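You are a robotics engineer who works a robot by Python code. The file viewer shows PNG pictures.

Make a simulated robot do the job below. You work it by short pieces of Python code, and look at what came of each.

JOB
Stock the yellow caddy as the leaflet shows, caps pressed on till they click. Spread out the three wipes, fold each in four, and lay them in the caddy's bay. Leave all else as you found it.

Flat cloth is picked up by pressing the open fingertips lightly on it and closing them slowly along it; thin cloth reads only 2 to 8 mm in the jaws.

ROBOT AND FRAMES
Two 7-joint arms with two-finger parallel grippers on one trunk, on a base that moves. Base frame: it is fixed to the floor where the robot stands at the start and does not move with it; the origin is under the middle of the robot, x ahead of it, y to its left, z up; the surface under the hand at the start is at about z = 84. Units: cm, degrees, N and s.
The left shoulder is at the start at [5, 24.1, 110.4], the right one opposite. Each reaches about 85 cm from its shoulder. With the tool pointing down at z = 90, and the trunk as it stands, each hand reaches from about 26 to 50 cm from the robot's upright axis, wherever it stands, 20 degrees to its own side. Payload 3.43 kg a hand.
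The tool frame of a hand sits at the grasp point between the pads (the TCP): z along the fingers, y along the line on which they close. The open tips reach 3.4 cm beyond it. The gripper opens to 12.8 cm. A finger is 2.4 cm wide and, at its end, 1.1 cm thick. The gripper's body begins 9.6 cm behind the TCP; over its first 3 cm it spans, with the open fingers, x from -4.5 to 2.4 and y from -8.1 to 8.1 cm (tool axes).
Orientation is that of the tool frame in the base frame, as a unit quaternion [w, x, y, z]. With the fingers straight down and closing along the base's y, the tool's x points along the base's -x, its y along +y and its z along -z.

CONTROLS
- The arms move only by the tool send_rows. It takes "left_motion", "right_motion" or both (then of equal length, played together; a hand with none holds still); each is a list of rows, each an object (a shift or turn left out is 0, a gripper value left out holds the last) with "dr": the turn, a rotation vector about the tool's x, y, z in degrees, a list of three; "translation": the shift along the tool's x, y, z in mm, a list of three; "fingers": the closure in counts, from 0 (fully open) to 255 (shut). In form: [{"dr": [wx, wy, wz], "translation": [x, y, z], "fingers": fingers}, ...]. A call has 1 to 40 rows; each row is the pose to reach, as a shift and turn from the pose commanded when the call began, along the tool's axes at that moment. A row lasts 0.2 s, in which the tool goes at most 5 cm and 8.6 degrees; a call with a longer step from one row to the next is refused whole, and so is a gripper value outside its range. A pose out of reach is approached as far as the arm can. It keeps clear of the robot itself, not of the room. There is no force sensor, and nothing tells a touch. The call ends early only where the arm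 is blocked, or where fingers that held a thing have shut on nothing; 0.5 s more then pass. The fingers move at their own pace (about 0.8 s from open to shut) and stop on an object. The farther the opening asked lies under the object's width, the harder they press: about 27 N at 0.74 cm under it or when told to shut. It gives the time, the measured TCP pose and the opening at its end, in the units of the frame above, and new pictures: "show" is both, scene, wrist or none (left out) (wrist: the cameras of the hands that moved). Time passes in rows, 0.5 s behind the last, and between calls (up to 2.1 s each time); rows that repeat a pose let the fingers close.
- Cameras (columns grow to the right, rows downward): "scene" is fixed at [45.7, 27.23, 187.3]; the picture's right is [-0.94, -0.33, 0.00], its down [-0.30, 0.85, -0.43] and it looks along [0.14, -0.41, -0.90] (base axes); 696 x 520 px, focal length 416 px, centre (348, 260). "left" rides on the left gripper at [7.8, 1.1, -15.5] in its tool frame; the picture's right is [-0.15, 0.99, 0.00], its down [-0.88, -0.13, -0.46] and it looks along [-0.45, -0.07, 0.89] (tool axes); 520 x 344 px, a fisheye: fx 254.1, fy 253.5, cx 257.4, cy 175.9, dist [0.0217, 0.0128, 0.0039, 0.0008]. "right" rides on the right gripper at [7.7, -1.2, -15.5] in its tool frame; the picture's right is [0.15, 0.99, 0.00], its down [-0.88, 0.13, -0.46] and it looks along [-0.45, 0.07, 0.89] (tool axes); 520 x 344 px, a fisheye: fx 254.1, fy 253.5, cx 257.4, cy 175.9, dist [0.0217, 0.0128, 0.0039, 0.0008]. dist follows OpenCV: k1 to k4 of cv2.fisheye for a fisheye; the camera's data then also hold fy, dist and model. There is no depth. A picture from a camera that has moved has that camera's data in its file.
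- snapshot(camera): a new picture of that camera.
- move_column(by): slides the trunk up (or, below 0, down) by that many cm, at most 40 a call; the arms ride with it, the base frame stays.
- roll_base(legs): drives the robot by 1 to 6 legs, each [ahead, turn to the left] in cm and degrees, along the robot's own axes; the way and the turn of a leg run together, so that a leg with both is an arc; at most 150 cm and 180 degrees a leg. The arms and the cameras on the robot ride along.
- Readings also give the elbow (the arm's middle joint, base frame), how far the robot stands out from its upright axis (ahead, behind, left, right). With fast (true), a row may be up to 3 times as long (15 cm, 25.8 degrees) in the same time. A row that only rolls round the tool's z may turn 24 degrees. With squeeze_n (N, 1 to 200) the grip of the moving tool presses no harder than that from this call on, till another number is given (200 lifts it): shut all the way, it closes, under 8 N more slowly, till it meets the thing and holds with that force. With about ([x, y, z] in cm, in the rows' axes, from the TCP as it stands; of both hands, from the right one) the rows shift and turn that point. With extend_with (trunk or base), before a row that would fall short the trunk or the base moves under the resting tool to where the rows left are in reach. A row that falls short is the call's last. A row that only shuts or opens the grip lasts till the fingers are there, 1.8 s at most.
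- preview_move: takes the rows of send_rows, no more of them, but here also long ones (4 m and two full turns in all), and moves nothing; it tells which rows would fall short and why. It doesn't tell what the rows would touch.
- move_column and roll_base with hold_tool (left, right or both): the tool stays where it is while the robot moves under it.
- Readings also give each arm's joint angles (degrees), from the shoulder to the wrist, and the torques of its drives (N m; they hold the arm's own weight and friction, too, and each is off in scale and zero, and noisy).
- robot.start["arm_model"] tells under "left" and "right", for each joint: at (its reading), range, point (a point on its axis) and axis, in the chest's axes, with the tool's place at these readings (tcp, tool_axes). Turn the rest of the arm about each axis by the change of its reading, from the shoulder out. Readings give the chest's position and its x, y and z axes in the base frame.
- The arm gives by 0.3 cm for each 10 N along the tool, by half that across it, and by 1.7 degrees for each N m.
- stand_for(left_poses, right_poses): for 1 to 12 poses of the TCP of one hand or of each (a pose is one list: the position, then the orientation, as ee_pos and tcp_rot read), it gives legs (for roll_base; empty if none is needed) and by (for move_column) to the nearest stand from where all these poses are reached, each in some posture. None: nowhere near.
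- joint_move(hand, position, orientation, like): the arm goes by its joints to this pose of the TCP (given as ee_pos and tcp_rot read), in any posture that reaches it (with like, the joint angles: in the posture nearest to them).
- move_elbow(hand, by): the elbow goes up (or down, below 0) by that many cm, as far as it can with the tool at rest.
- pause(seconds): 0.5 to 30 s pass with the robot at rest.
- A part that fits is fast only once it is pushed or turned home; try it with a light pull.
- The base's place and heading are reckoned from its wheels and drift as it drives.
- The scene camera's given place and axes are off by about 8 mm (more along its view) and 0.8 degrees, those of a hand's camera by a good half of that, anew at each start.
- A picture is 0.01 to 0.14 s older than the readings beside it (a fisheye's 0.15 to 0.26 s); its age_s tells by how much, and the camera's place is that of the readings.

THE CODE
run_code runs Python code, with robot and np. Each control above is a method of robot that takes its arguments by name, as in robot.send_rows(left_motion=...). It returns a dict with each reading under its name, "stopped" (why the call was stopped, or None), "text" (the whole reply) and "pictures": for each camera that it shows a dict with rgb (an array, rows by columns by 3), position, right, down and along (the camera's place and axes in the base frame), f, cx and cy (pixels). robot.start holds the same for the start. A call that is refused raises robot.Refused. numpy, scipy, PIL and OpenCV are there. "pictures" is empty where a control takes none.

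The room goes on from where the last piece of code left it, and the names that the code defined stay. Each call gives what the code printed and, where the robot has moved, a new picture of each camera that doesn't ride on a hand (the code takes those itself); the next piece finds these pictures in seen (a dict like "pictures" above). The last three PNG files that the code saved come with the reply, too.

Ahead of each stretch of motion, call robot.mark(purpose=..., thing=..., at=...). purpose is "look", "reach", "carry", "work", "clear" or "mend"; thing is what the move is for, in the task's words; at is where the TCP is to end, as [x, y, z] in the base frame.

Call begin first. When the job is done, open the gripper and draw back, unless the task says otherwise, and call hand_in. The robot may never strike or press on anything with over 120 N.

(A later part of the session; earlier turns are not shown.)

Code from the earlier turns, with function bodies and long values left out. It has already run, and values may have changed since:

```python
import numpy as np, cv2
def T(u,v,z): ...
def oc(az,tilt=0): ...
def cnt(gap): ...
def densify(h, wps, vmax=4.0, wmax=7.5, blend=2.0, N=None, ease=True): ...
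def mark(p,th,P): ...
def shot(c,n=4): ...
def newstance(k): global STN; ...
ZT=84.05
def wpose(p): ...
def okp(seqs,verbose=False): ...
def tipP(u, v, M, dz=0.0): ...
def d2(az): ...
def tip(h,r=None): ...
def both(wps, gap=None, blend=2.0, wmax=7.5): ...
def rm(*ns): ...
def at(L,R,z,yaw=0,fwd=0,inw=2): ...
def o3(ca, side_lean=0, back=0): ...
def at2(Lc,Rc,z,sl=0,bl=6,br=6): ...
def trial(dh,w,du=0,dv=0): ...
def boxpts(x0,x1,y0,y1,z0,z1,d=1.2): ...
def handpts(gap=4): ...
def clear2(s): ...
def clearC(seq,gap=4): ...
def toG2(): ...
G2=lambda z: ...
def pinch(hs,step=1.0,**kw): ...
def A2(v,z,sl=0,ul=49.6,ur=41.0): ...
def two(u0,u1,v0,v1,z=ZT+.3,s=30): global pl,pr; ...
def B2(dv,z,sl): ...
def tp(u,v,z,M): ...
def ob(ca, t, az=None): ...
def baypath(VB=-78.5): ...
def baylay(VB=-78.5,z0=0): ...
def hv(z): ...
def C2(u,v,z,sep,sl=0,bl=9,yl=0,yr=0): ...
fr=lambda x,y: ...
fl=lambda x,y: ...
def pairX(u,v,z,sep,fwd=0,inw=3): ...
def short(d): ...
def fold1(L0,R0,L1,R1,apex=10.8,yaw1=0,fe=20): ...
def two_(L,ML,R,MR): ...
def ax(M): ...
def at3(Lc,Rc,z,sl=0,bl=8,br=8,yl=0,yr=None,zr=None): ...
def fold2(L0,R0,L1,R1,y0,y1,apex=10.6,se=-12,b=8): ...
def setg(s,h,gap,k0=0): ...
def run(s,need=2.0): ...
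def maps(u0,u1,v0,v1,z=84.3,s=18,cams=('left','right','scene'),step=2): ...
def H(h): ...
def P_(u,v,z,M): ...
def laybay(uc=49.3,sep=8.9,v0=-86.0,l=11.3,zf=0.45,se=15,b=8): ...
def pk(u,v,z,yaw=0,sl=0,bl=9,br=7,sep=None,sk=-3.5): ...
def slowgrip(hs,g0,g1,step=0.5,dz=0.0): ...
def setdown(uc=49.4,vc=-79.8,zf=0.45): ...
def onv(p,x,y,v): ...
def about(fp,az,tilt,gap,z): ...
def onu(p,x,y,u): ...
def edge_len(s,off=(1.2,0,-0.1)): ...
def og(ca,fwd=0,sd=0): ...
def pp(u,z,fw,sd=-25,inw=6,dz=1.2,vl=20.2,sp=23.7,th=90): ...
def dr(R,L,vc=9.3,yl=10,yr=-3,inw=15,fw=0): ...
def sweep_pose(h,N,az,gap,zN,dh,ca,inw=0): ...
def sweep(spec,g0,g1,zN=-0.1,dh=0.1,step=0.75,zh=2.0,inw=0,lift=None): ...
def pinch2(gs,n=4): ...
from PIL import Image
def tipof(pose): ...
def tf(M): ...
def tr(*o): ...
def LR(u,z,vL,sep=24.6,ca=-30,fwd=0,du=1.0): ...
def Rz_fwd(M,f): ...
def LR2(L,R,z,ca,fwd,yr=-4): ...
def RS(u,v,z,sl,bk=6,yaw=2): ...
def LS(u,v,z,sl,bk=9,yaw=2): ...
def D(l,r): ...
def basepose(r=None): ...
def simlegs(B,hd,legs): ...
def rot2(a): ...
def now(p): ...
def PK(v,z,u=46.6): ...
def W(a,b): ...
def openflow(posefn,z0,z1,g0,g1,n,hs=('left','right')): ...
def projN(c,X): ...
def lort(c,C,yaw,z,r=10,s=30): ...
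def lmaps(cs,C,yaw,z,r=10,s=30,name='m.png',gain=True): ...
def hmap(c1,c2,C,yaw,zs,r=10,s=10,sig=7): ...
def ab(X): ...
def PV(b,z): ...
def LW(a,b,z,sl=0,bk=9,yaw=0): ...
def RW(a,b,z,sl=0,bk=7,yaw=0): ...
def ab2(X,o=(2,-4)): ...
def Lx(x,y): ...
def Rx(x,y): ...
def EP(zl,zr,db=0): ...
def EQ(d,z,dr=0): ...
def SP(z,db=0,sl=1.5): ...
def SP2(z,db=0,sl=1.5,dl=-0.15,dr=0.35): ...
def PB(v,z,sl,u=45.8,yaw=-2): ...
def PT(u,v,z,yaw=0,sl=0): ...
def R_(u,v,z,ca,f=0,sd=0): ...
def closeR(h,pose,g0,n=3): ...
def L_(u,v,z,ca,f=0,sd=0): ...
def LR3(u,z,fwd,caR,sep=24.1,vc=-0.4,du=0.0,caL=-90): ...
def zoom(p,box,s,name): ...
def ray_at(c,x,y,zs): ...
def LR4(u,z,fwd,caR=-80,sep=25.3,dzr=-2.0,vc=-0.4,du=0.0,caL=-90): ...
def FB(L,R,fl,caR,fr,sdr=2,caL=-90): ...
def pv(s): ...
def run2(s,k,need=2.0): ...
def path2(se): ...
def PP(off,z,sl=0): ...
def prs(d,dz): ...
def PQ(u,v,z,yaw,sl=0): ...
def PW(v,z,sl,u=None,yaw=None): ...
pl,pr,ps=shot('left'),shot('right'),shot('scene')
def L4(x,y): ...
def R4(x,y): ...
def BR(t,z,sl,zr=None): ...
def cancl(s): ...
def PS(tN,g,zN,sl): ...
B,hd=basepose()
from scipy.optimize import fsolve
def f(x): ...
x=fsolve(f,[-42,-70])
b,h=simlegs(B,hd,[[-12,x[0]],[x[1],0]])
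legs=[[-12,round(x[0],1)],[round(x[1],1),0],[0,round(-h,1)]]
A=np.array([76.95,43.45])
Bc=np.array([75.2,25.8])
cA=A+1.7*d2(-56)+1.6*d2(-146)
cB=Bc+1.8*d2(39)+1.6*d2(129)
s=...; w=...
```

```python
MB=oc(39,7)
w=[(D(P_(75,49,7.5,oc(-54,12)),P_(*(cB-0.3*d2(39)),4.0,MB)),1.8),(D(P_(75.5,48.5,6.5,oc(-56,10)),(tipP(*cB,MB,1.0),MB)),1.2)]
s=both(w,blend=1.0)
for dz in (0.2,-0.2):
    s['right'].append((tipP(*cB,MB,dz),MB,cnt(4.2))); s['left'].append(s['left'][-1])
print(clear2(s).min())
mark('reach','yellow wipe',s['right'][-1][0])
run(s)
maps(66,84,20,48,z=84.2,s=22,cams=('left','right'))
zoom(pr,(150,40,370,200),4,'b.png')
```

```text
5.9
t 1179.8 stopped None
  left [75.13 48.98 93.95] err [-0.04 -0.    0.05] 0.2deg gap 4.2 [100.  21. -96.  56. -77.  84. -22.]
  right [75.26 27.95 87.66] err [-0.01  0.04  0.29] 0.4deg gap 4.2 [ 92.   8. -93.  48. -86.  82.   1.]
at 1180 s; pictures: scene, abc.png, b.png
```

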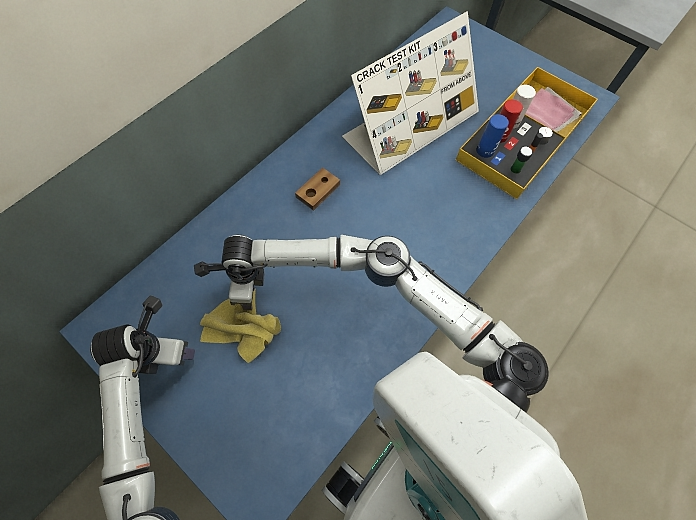

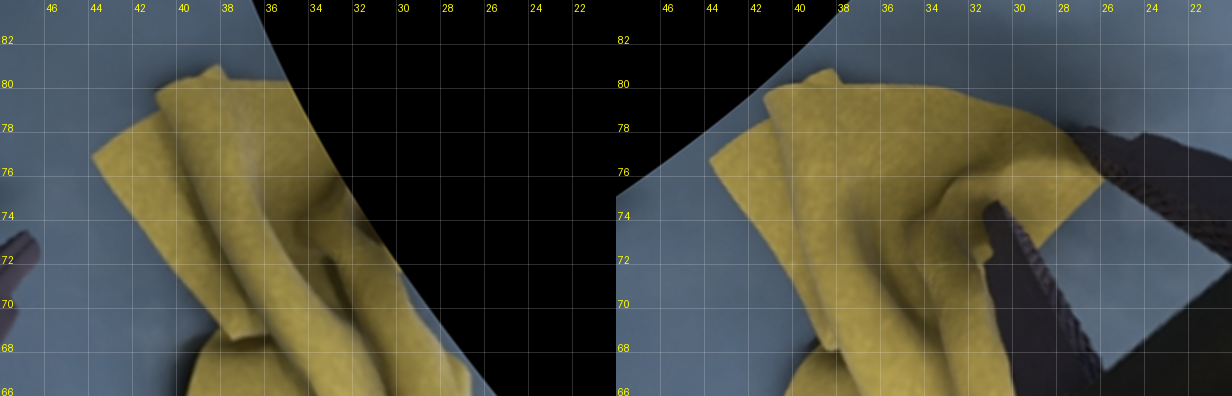

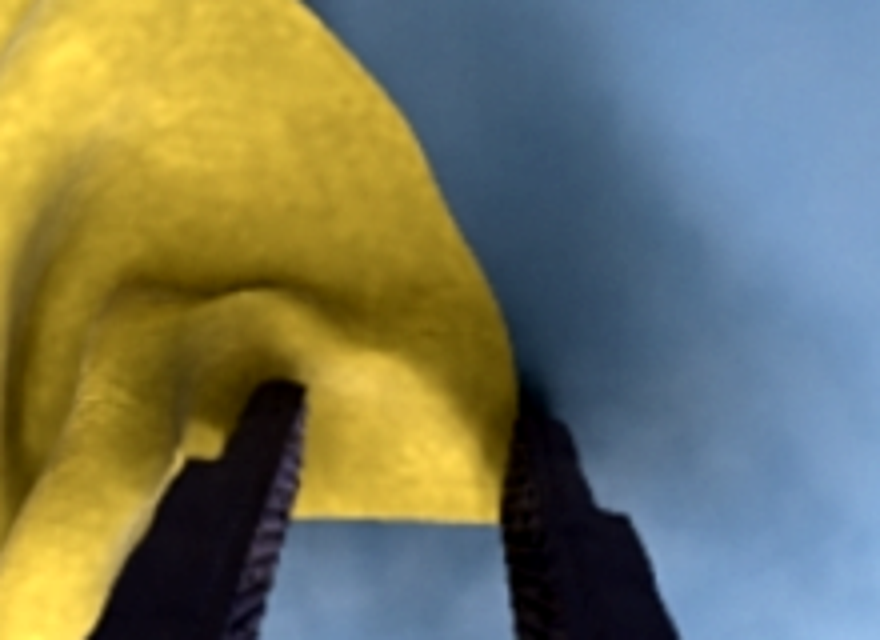

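```python
pinch2({'right':4.2},3)
MA=oc(-56,7)
w=[(D(P_(75.7,47.5,5.8,oc(-56,9)),P_(75.5,27.2,1.6,oc(41,8))),1.5),(D(P_(76.2,42.8,3.6,MA),P_(75,20.5,3.0,oc(52,12))),2.0)]
s=both(w); print(clear2(s))
mark('work','yellow wipe',s['right'][-1][0])
run(s)
maps(62,84,18,48,z=84.2,s=22,cams=('left','right'))
zoom(pl,(150,20,370,200),4,'a.png'); zoom(pr,(150,20,370,200),4,'b.png')
```

```text
t 1182.4 stopped None
  left [75.15 48.99 93.94] err [-0.02  0.    0.04] 0.2deg gap 4.2 [100.  21. -96.  56. -77.  84. -22.]
  right [75.31 27.98 87.66] err [0.04 0.07 0.29] 0.3deg gap 0.2 [ 92.   7. -93.  47. -87.  82.   1.]
[5.9 5.5 5.5 5.8 6.2 6.6 6.8]
t 1184.5 stopped None
  left [75.97 43.13 91.03] err [ 0.   -0.02  0.01] 0.3deg gap 4.2 [ 97.   9. -97.  44. -78.  84. -21.]
  right [74.63 19.97 90.39] err [0.06 0.02 0.01] 0.3deg gap 0.2 [ 93.  24. -90.  62. -85.  81. -14.]
at 1184 s; pictures: scene, abc.png, a.png, b.png
```

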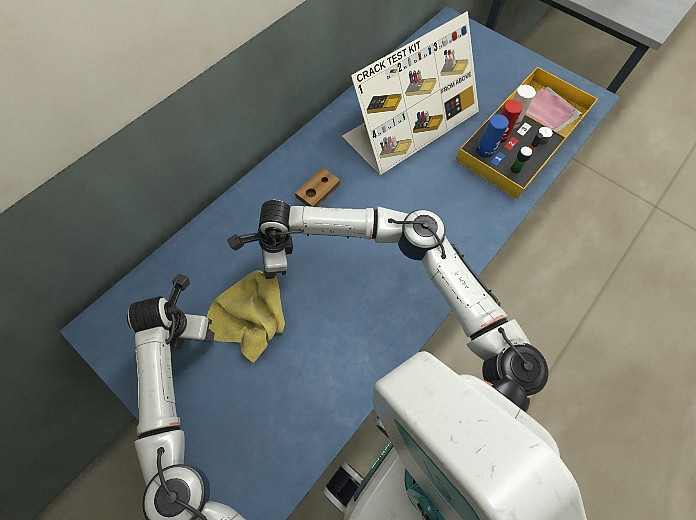

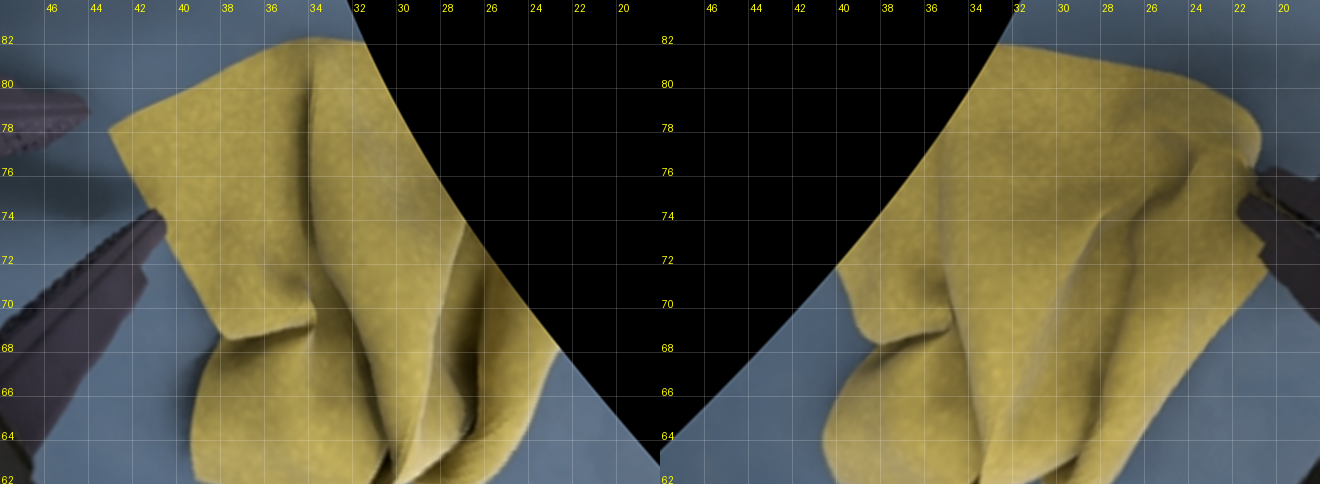

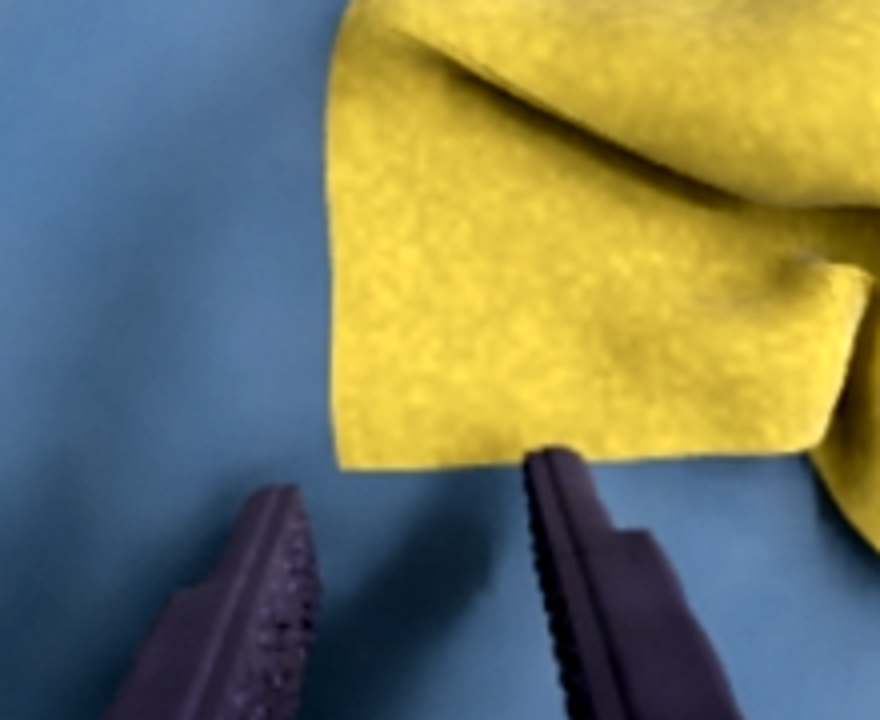

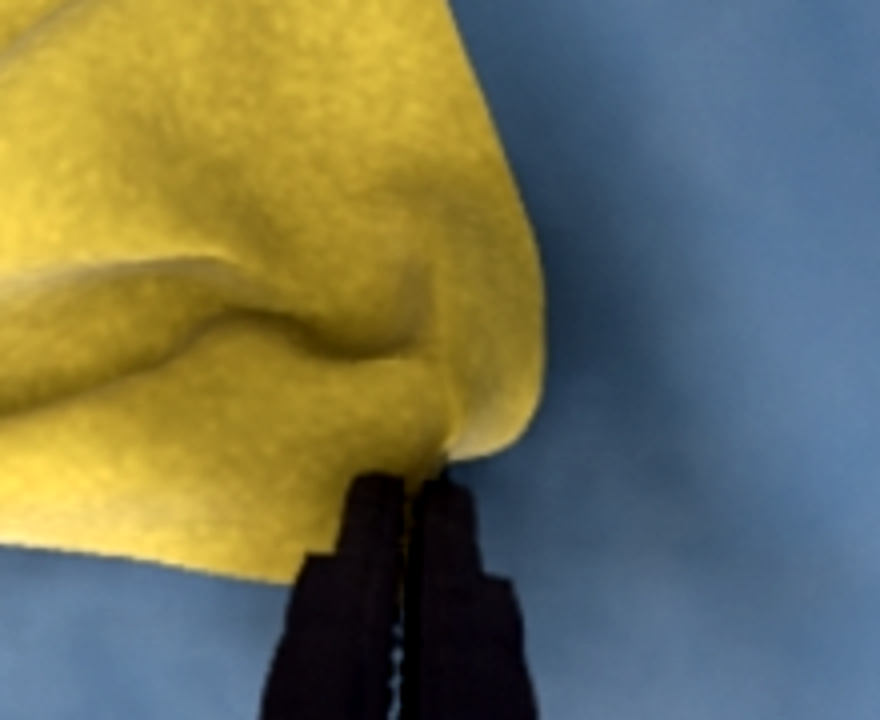

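```python
A=np.array([78.1,43.0]); cA=A+1.8*d2(-62)+1.6*d2(-152); MA=oc(-62,9); print(cA)
s={'left':densify('left',[(tipP(*cA,MA,1.0),MA,None,1.2)],blend=1.0)}
for dz in (0.2,-0.2): s['left'].append((tipP(*cA,MA,dz),MA,cnt(4.2)))
print(clear2(s).min())
mark('reach','yellow wipe',s['left'][-1][0])
if clear2(s).min()>2 and run(s):
    pl=shot('left'); zoom(pl,(150,40,370,200),4,'a.png')
    pinch2({'left':4.2},3)
    pl=shot('left'); zoom(pl,(150,40,370,200),4,'b.png')
```

```text
[77.53 40.66]
5.4
t 1186.0 stopped None
  left [77.27 41.12 87.63] err [-0.01 -0.01  0.23] 0.4deg gap 4.17 [ 92.   3. -96.  34. -78.  81. -31.]
  right [74.59 19.97 90.41] err [0.03 0.03 0.03] 0.3deg gap 0.2 [ 93.  24. -90.  62. -85.  81. -14.]
t 1188.1 stopped None
  left [77.33 41.13 87.64] err [0.05 0.   0.24] 0.4deg gap 0.2 [ 92.   3. -96.  35. -79.  80. -31.]
  right [74.61 19.97 90.39] err [0.04 0.02 0.01] 0.3deg gap 0.2 [ 93.  24. -90.  62. -85.  81. -14.]
at 1188 s; pictures: scene, a.png, b.png
```

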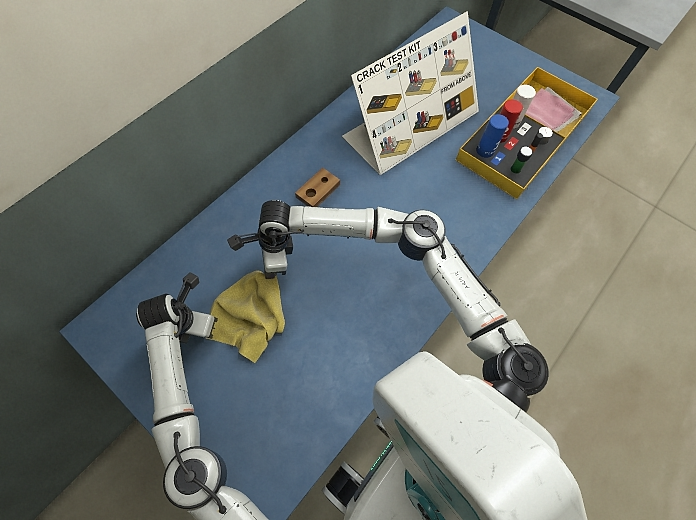

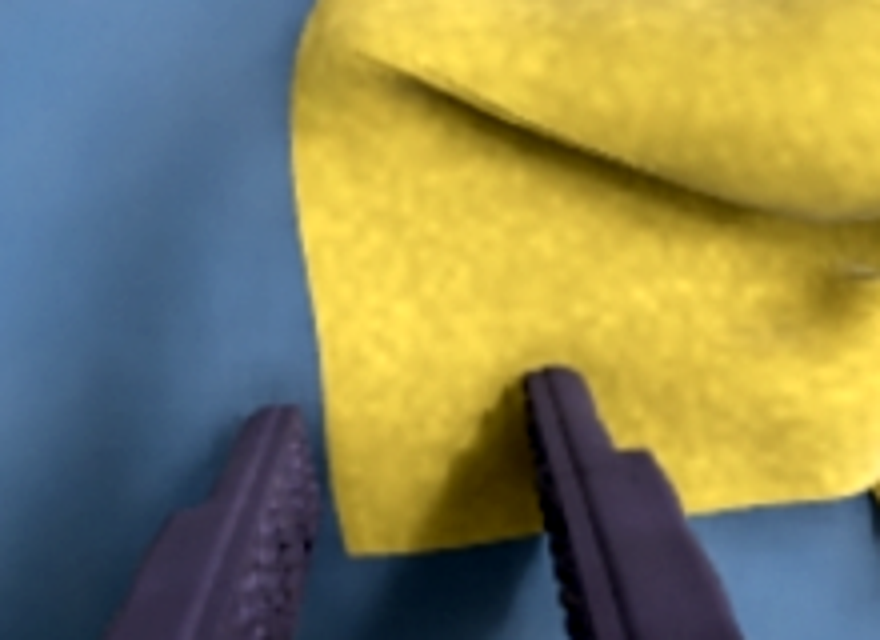

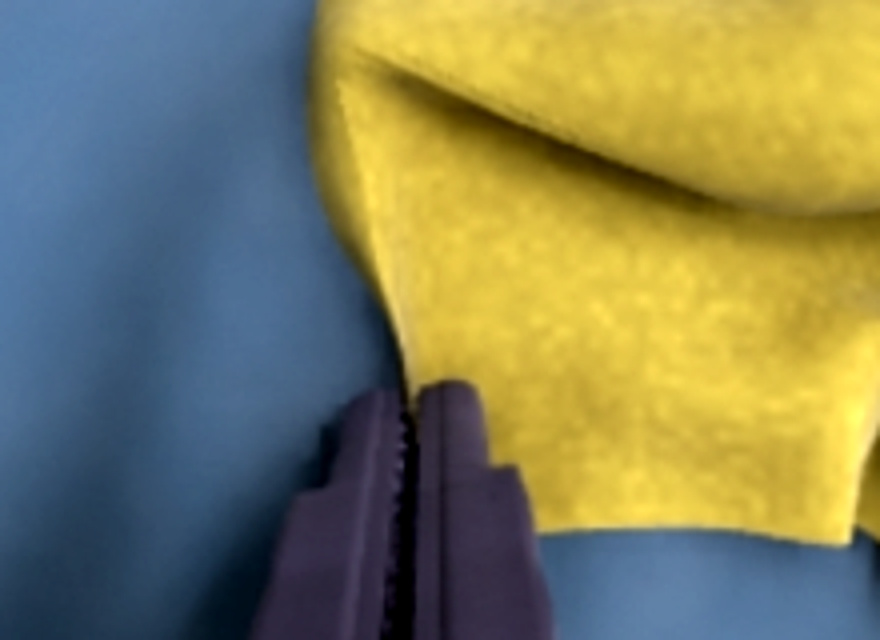

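```python
VC=34.0
def YH(u,z,fwd,sep,vc=VC,inw=7,dzr=0,du=0,tw=0):
    return two_((u,vc+sep/2,z),Rz_fwd(oc(-90+tw,inw),fwd),(u+du,vc-sep/2,z+dzr),Rz_fwd(oc(90-tw,inw),fwd))
w=[(YH(74.5,6,7,22.3,31.5,9,tw=20,du=-1),2.0),(YH(65,18,8,23.6,33,8,tw=5),3.0),(YH(53,28.5,4,24.3),3.0),(YH(41,32,0,24.6),2.6)]
s=both(w); print(len(s['left']),clear2(s).min())
mark('work','yellow wipe',w[-1][0]['left'][0])
run(s)
pl,pr,ps=shot('left'),shot('right'),shot('scene')
Image.fromarray(pl['rgb']).resize((1040,688),Image.LANCZOS).save('a.png')
Image.fromarray(pr['rgb']).resize((1040,688),Image.LANCZOS).save('b.png')
```

```text
21 5.5
t 1192.8 stopped None
  left [ 41.    46.77 119.4 ] err [ 0.    0.05 -0.02] 0.1deg gap 0.2 [137.  38. -81. 104. -40. 107.  -9.]
  right [ 41.03  21.22 119.44] err [ 0.03 -0.06  0.02] 0.2deg gap 0.2 [136.  39. -79. 104. -40. 108.  -9.]
at 1194 s; pictures: scene, a.png, b.png
```

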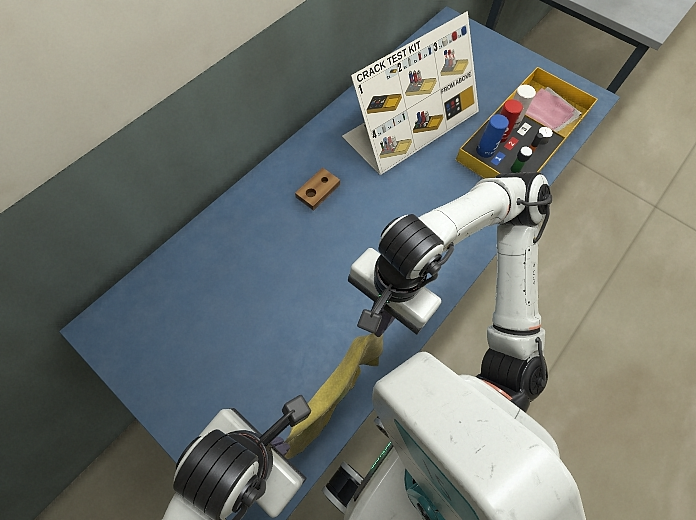

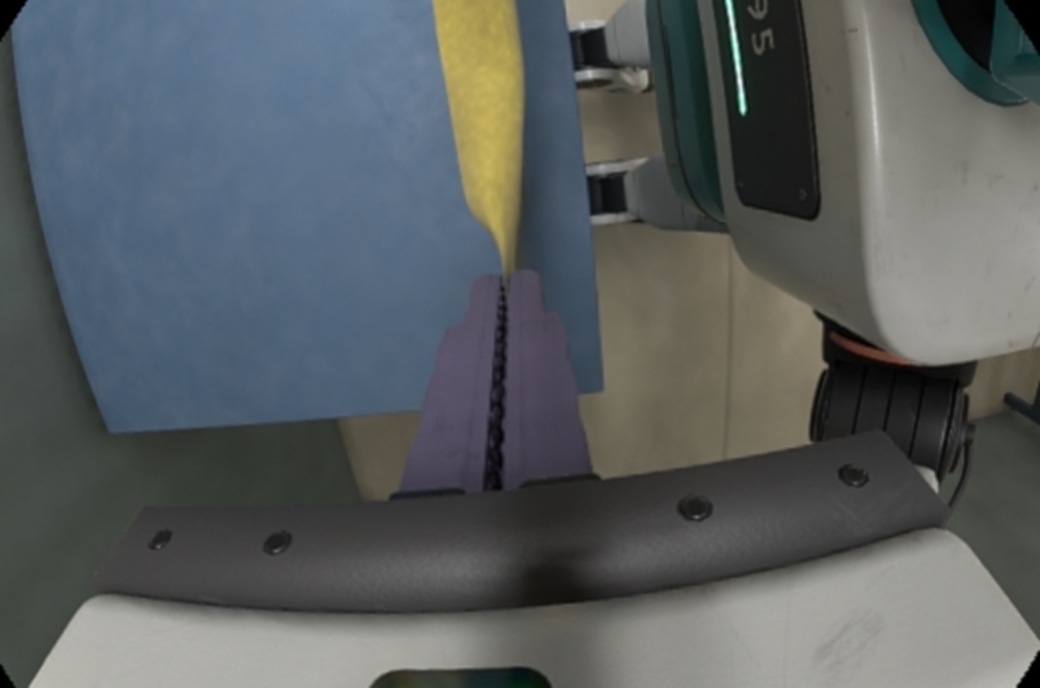

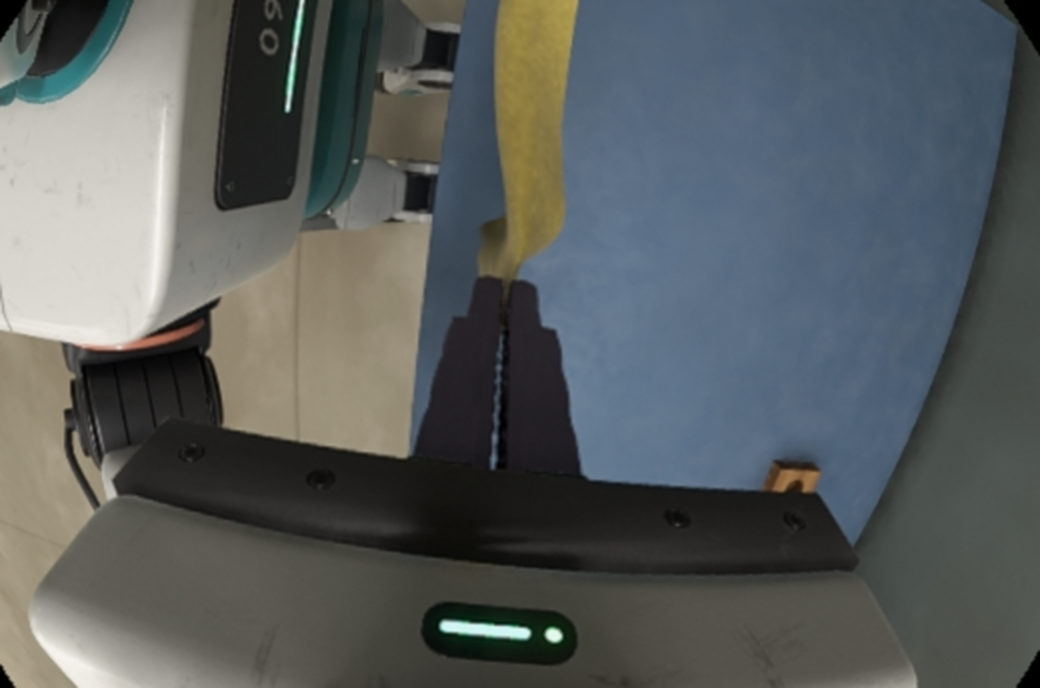

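```python
SP=25.4
w=[(YH(38.2,29.5,0,25.2),1.4),(YH(37.8,27.6,0,SP),0.8)]
w2=[(YH(39,26.5,0,SP),0.7),(YH(42.5,24.9,1,SP),1.2),(YH(47.5,22.5,3,SP),1.6),(YH(51,20,4,SP),1.6),(YH(57,15.3,6,SP),1.7),(YH(62,10.3,8,SP),1.7)]
s=both(w+w2,blend=1.0); print(len(s['left']),clear2(s).min())
mark('work','yellow wipe',YH(68,1,8,SP)['left'][0])
run(s)
maps(36,72,14,54,z=84.3,s=15)
Image.fromarray(pl['rgb']).resize((1040,688),Image.LANCZOS).save('a.png')
Image.fromarray(pr['rgb']).resize((1040,688),Image.LANCZOS).save('b.png')
```

```text
27 8.5
t 1199.8 stopped None
  left [61.59 47.13 97.7 ] err [0.06 0.02 0.01] 0.1deg gap 0.2 [110.  37. -98.  99. -77.  82. -28.]
  right [61.58 20.88 97.62] err [ 0.05 -0.01 -0.07] 0.2deg gap 0.2 [109.  38. -96. 100. -78.  83. -30.]
at 1200 s; pictures: scene, abc.png, a.png, b.png
```

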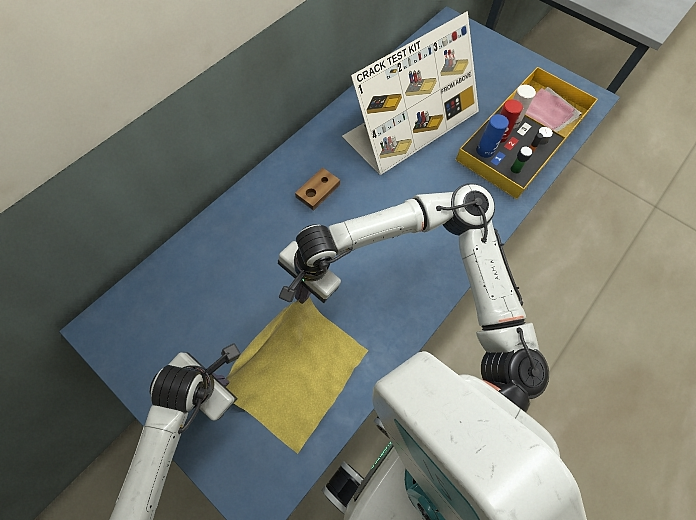

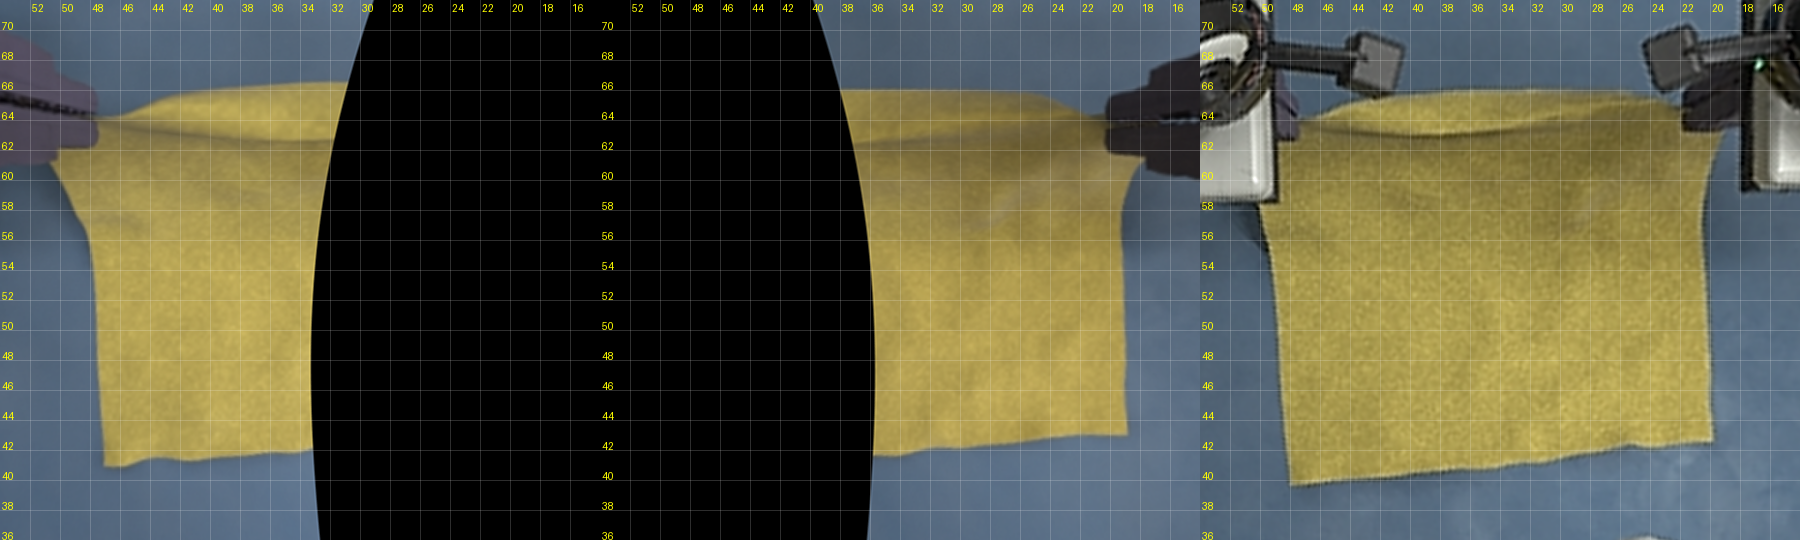

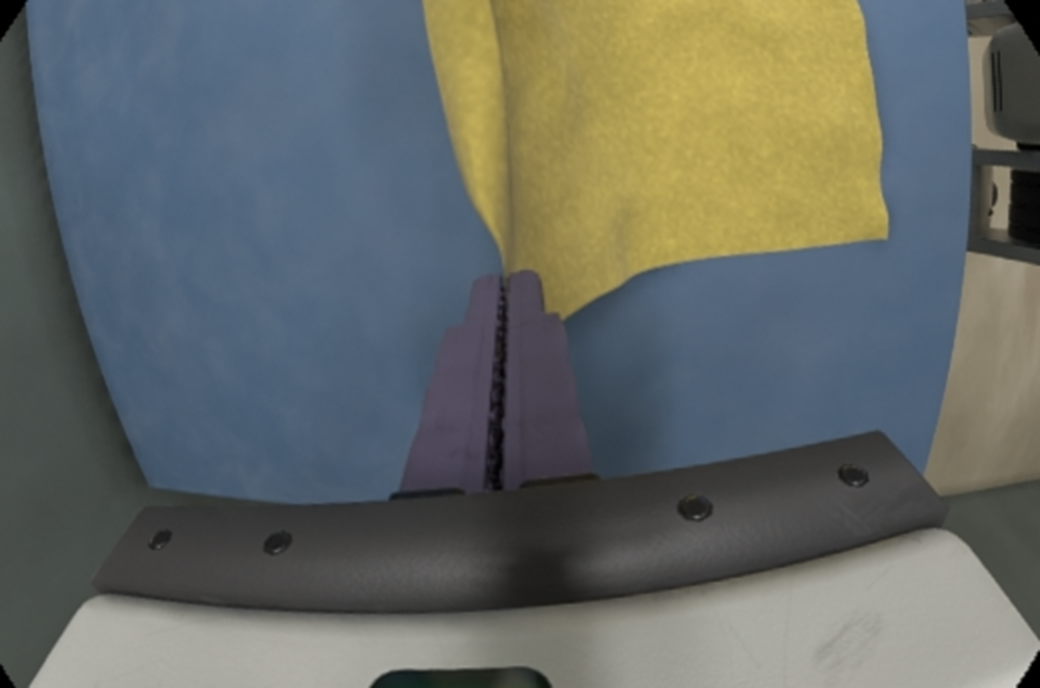

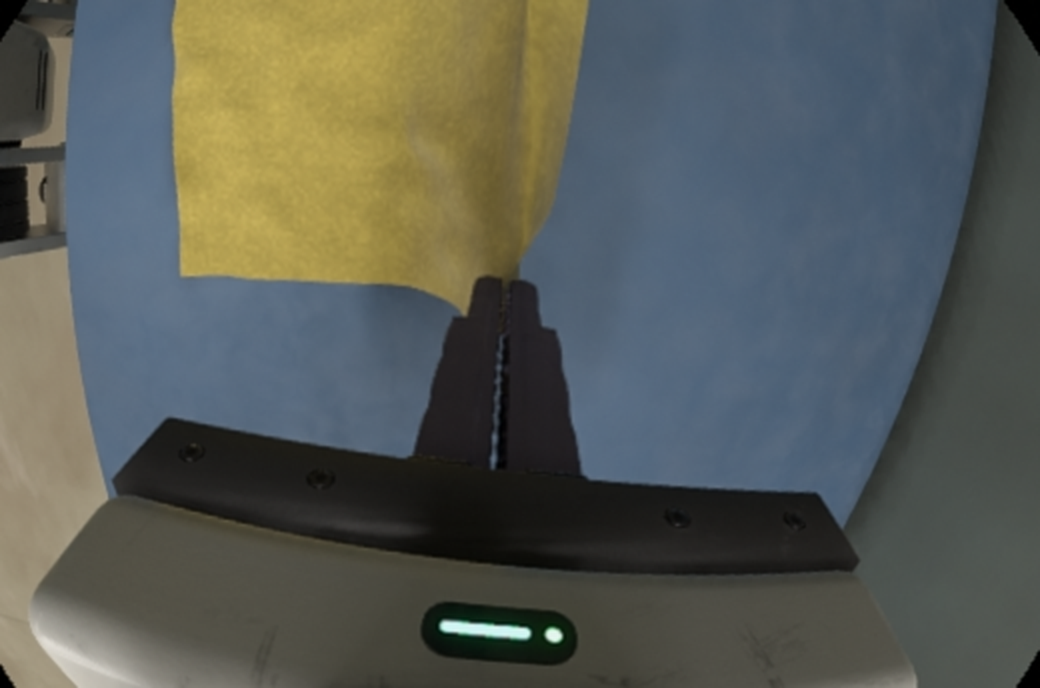

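```python
w2=[(YH(66.5,7.0,15,SP,du=-1.2),1.6),(YH(69.6,3.8,22,SP,du=-1.8),1.2)]
s=both(w2,blend=1.2)
run(s)
maps(38,78,14,54,z=84.3,s=15)
zoom(pl,(150,0,370,180),4,'a.png'); zoom(pr,(150,0,370,180),4,'b.png')
```

```text
t 1202.0 stopped None
  left [68.33 47.09 90.99] err [-0.01 -0.03  0.01] 0.2deg gap 0.2 [ 104.   36. -104.   99.  -96.   66.  -26.]
  right [66.55 20.96 90.96] err [ 0.01  0.08 -0.02] 0.3deg gap 0.2 [ 102.   39. -101.  104.  -99.   68.  -24.]
at 1202 s; pictures: scene, abc.png, a.png, b.png
```

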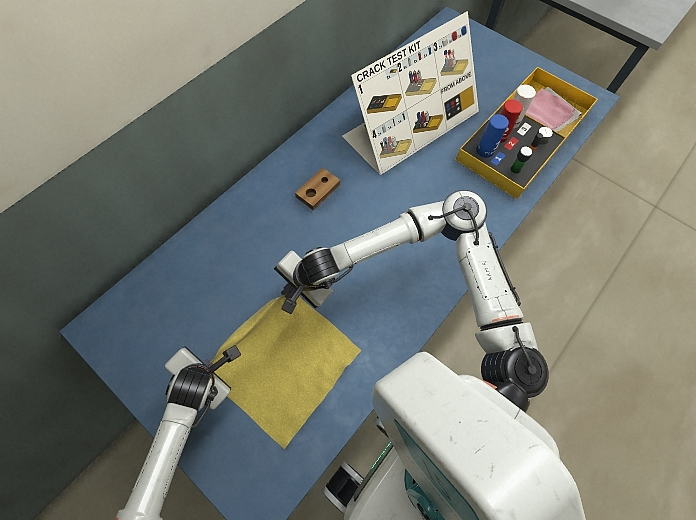

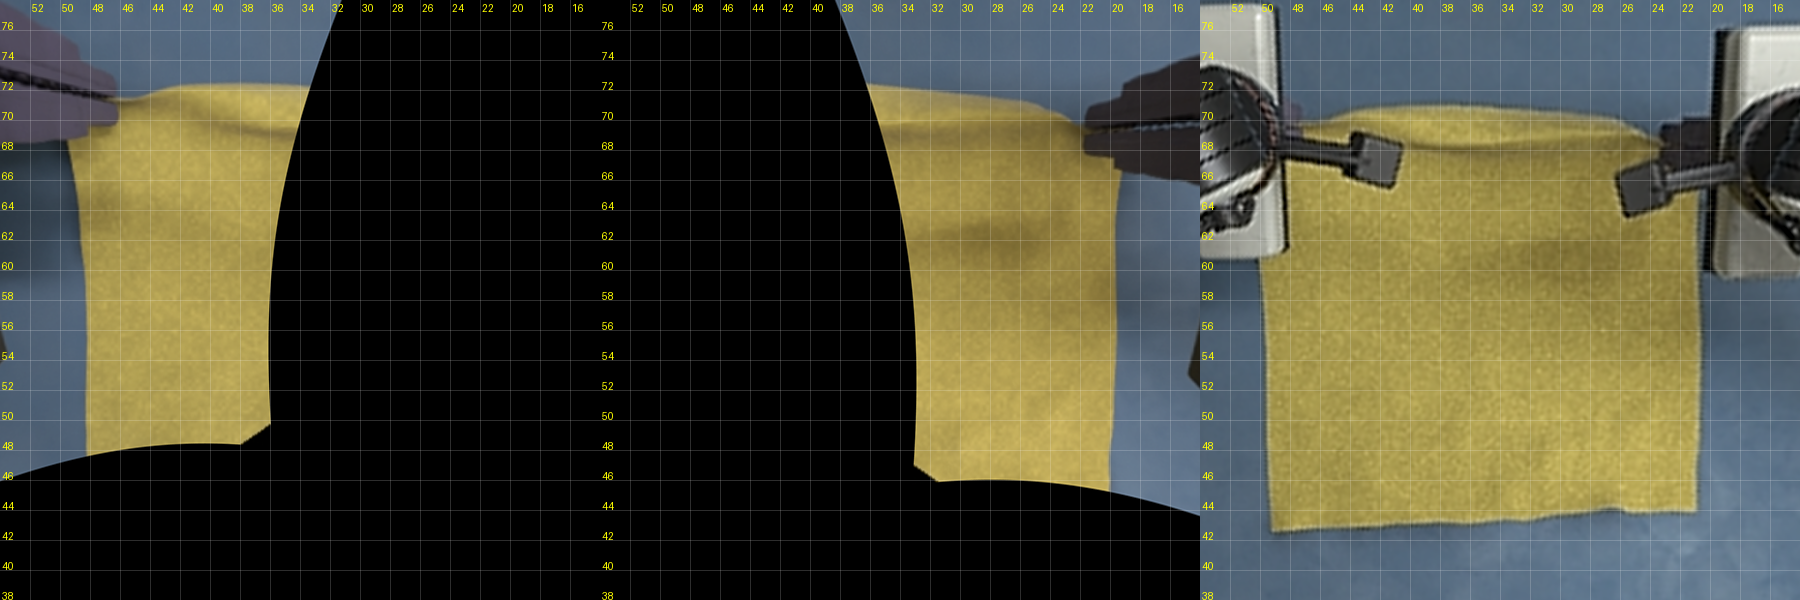

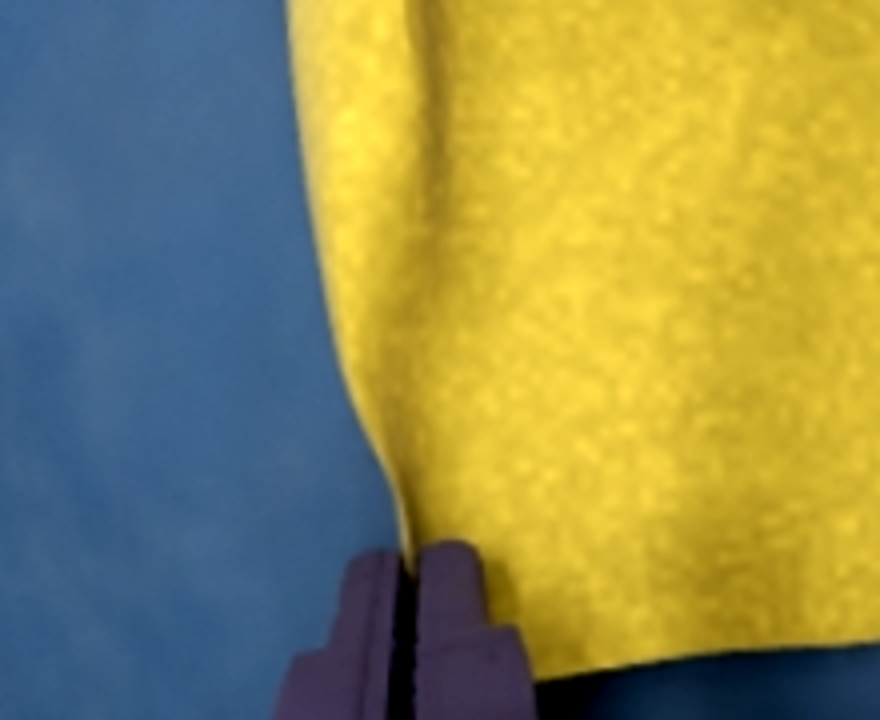

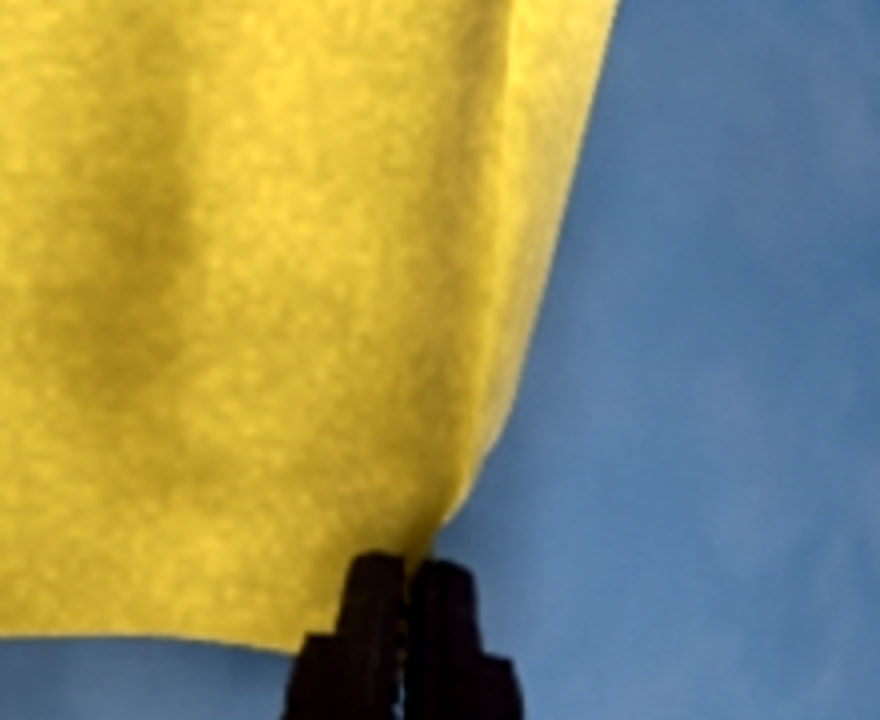

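```python
s=both([(YH(70.0,1.3,14,SP,du=-1.6),0.9)],blend=0.8)
for (g,z,f) in [(1.0,1.05,11),(2.2,0.95,8),(3.4,1.0,6),(4.2,1.7,5),(4.2,3.2,4)]:
    d=YH(70.0+g/2*0.8,z,f,SP,du=-1.6)
    for h in s: s[h].append((*d[h],cnt(g)))
mark('clear','yellow wipe',s['left'][-1][0])
run(s)
maps(38,78,14,54,z=84.2,s=15)
zoom(pl,(150,0,370,180),4,'a.png'); zoom(pr,(150,0,370,180),4,'b.png')
```

```text
t 1204.4 stopped None
  left [71.45 47.14 90.66] err [0.01 0.03 0.04] 0.1deg gap 4.2 [ 100.   24. -100.   68.  -77.   80.  -47.]
  right [69.83 20.96 90.58] err [-0.02  0.07 -0.04] 0.3deg gap 4.2 [ 99.  28. -99.  74. -79.  80. -45.]
at 1204 s; pictures: scene, abc.png, a.png, b.png
```

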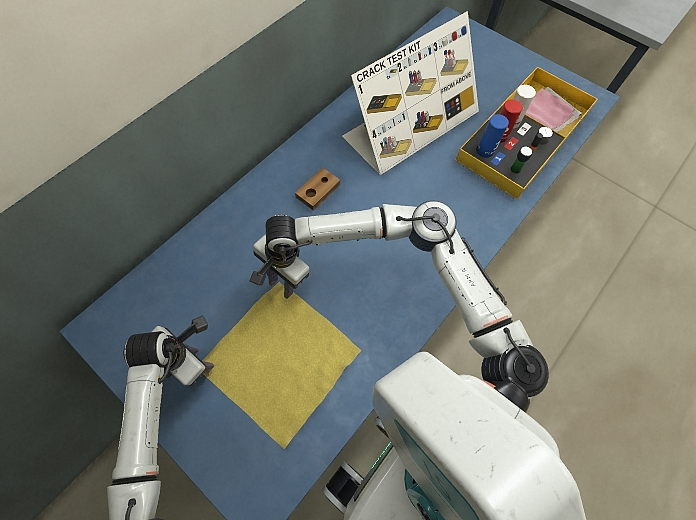

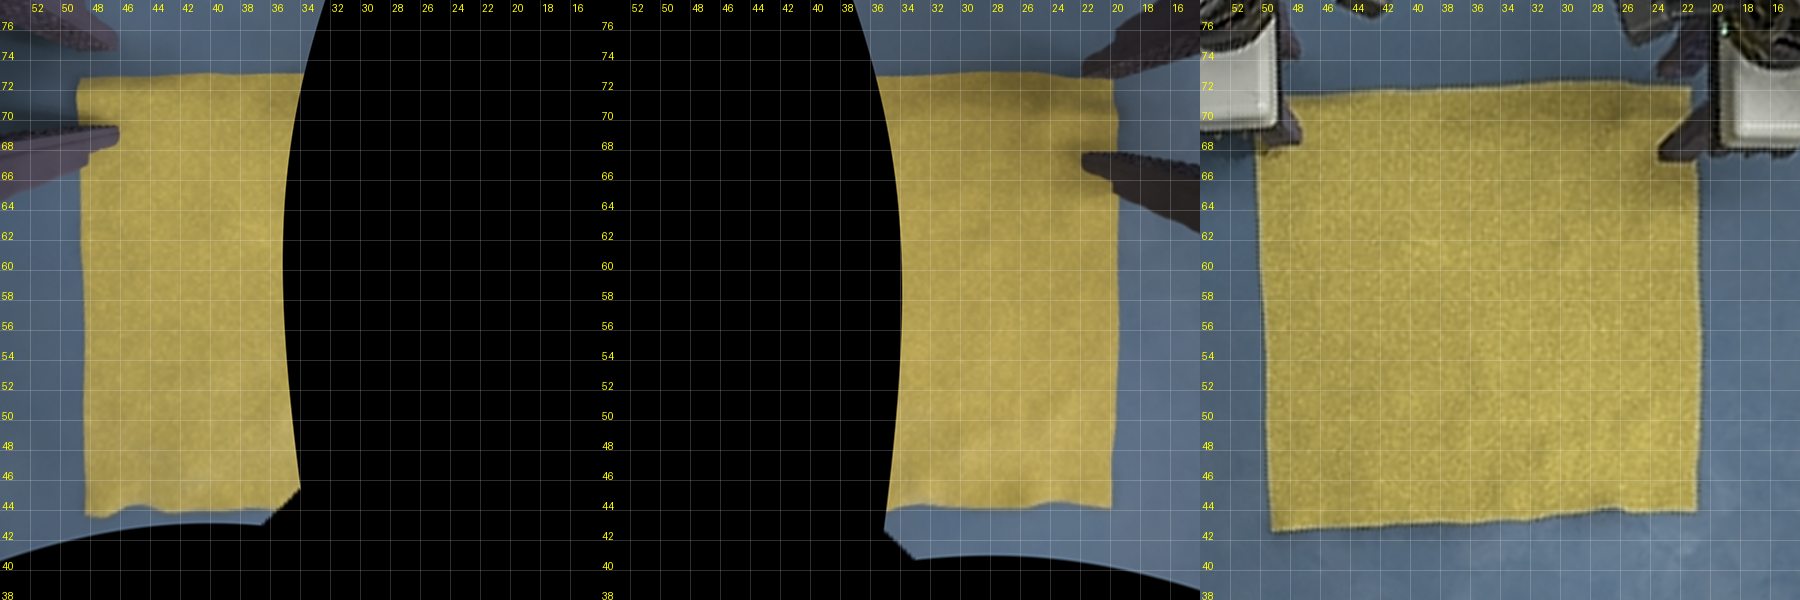

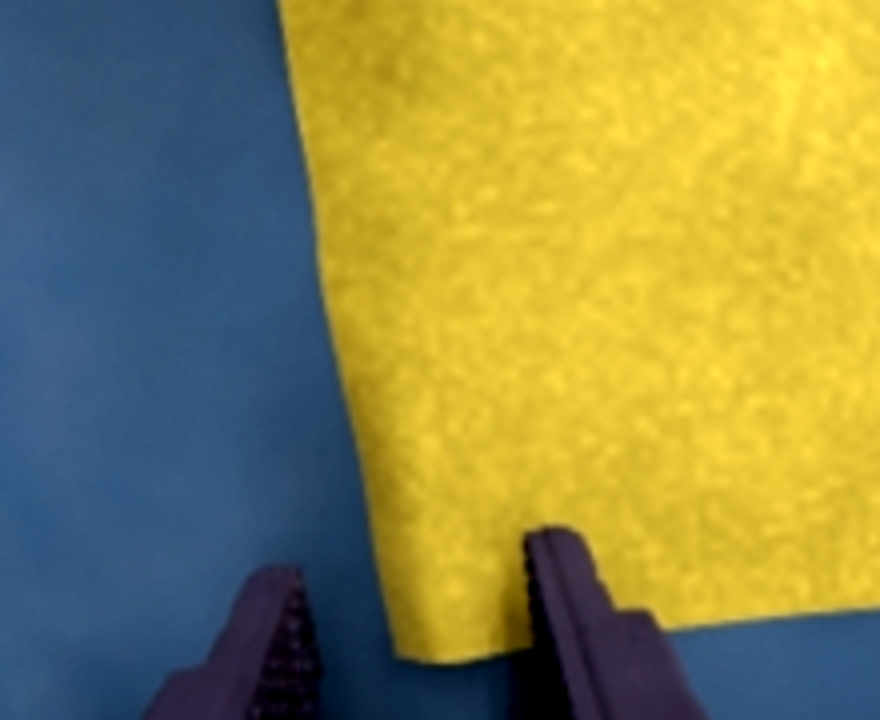

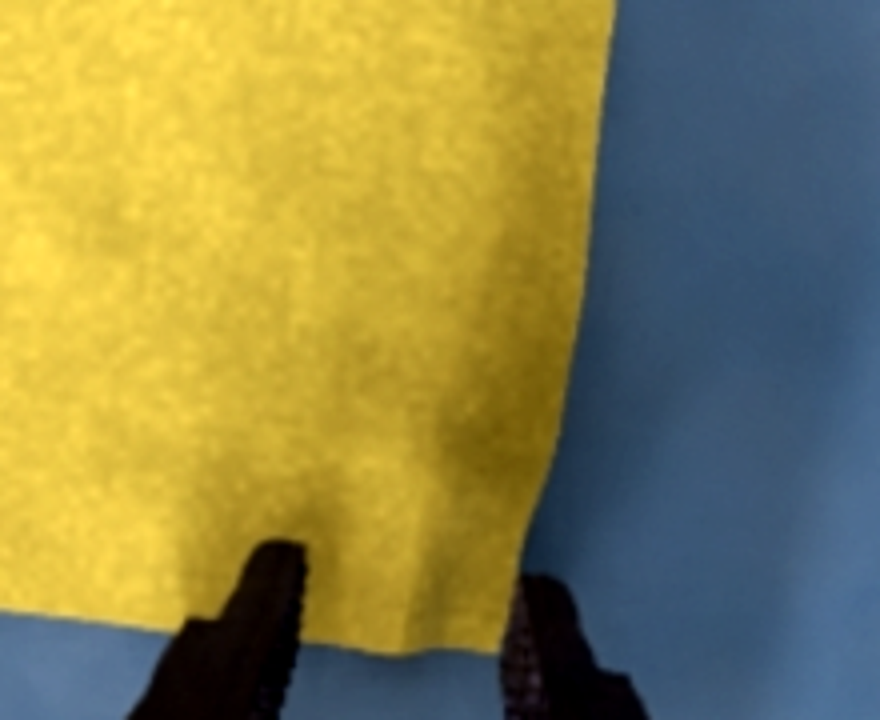

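```python
G=3.9; UI=69.3
def FP(u,dz,f=0):
    ML,MR=Rz_fwd(oc(-90,5),f),Rz_fwd(oc(90,5),f)
    return D((tipP(u-0.05,46.9,ML,dz),ML),(tipP(u+0.1,21.6,MR,dz),MR))
s=both([(FP(UI+G/2,1.0),1.0)],blend=0.8); setg(s,'left',G); setg(s,'right',G)
for dz in (0.2,-0.2):
    d=FP(UI+G/2,dz)
    for h in s: s[h].append((*d[h],cnt(G)))
mark('reach','yellow wipe',s['left'][-1][0])
run(s)
pl,pr=shot('left'),shot('right'); zoom(pl,(170,60,350,200),4,'a.png'); zoom(pr,(170,60,350,200),4,'b.png')
```

```text
t 1206.0 stopped None
  left [71.17 47.2  87.58] err [-0.03  0.01  0.24] 0.2deg gap 3.89 [  96.   20. -101.   63.  -77.   82.  -49.]
  right [71.35 21.38 87.64] err [-0.    0.07  0.3 ] 0.3deg gap 3.89 [  96.   21. -100.   62.  -78.   82.  -50.]
at 1206 s; pictures: scene, a.png, b.png
```

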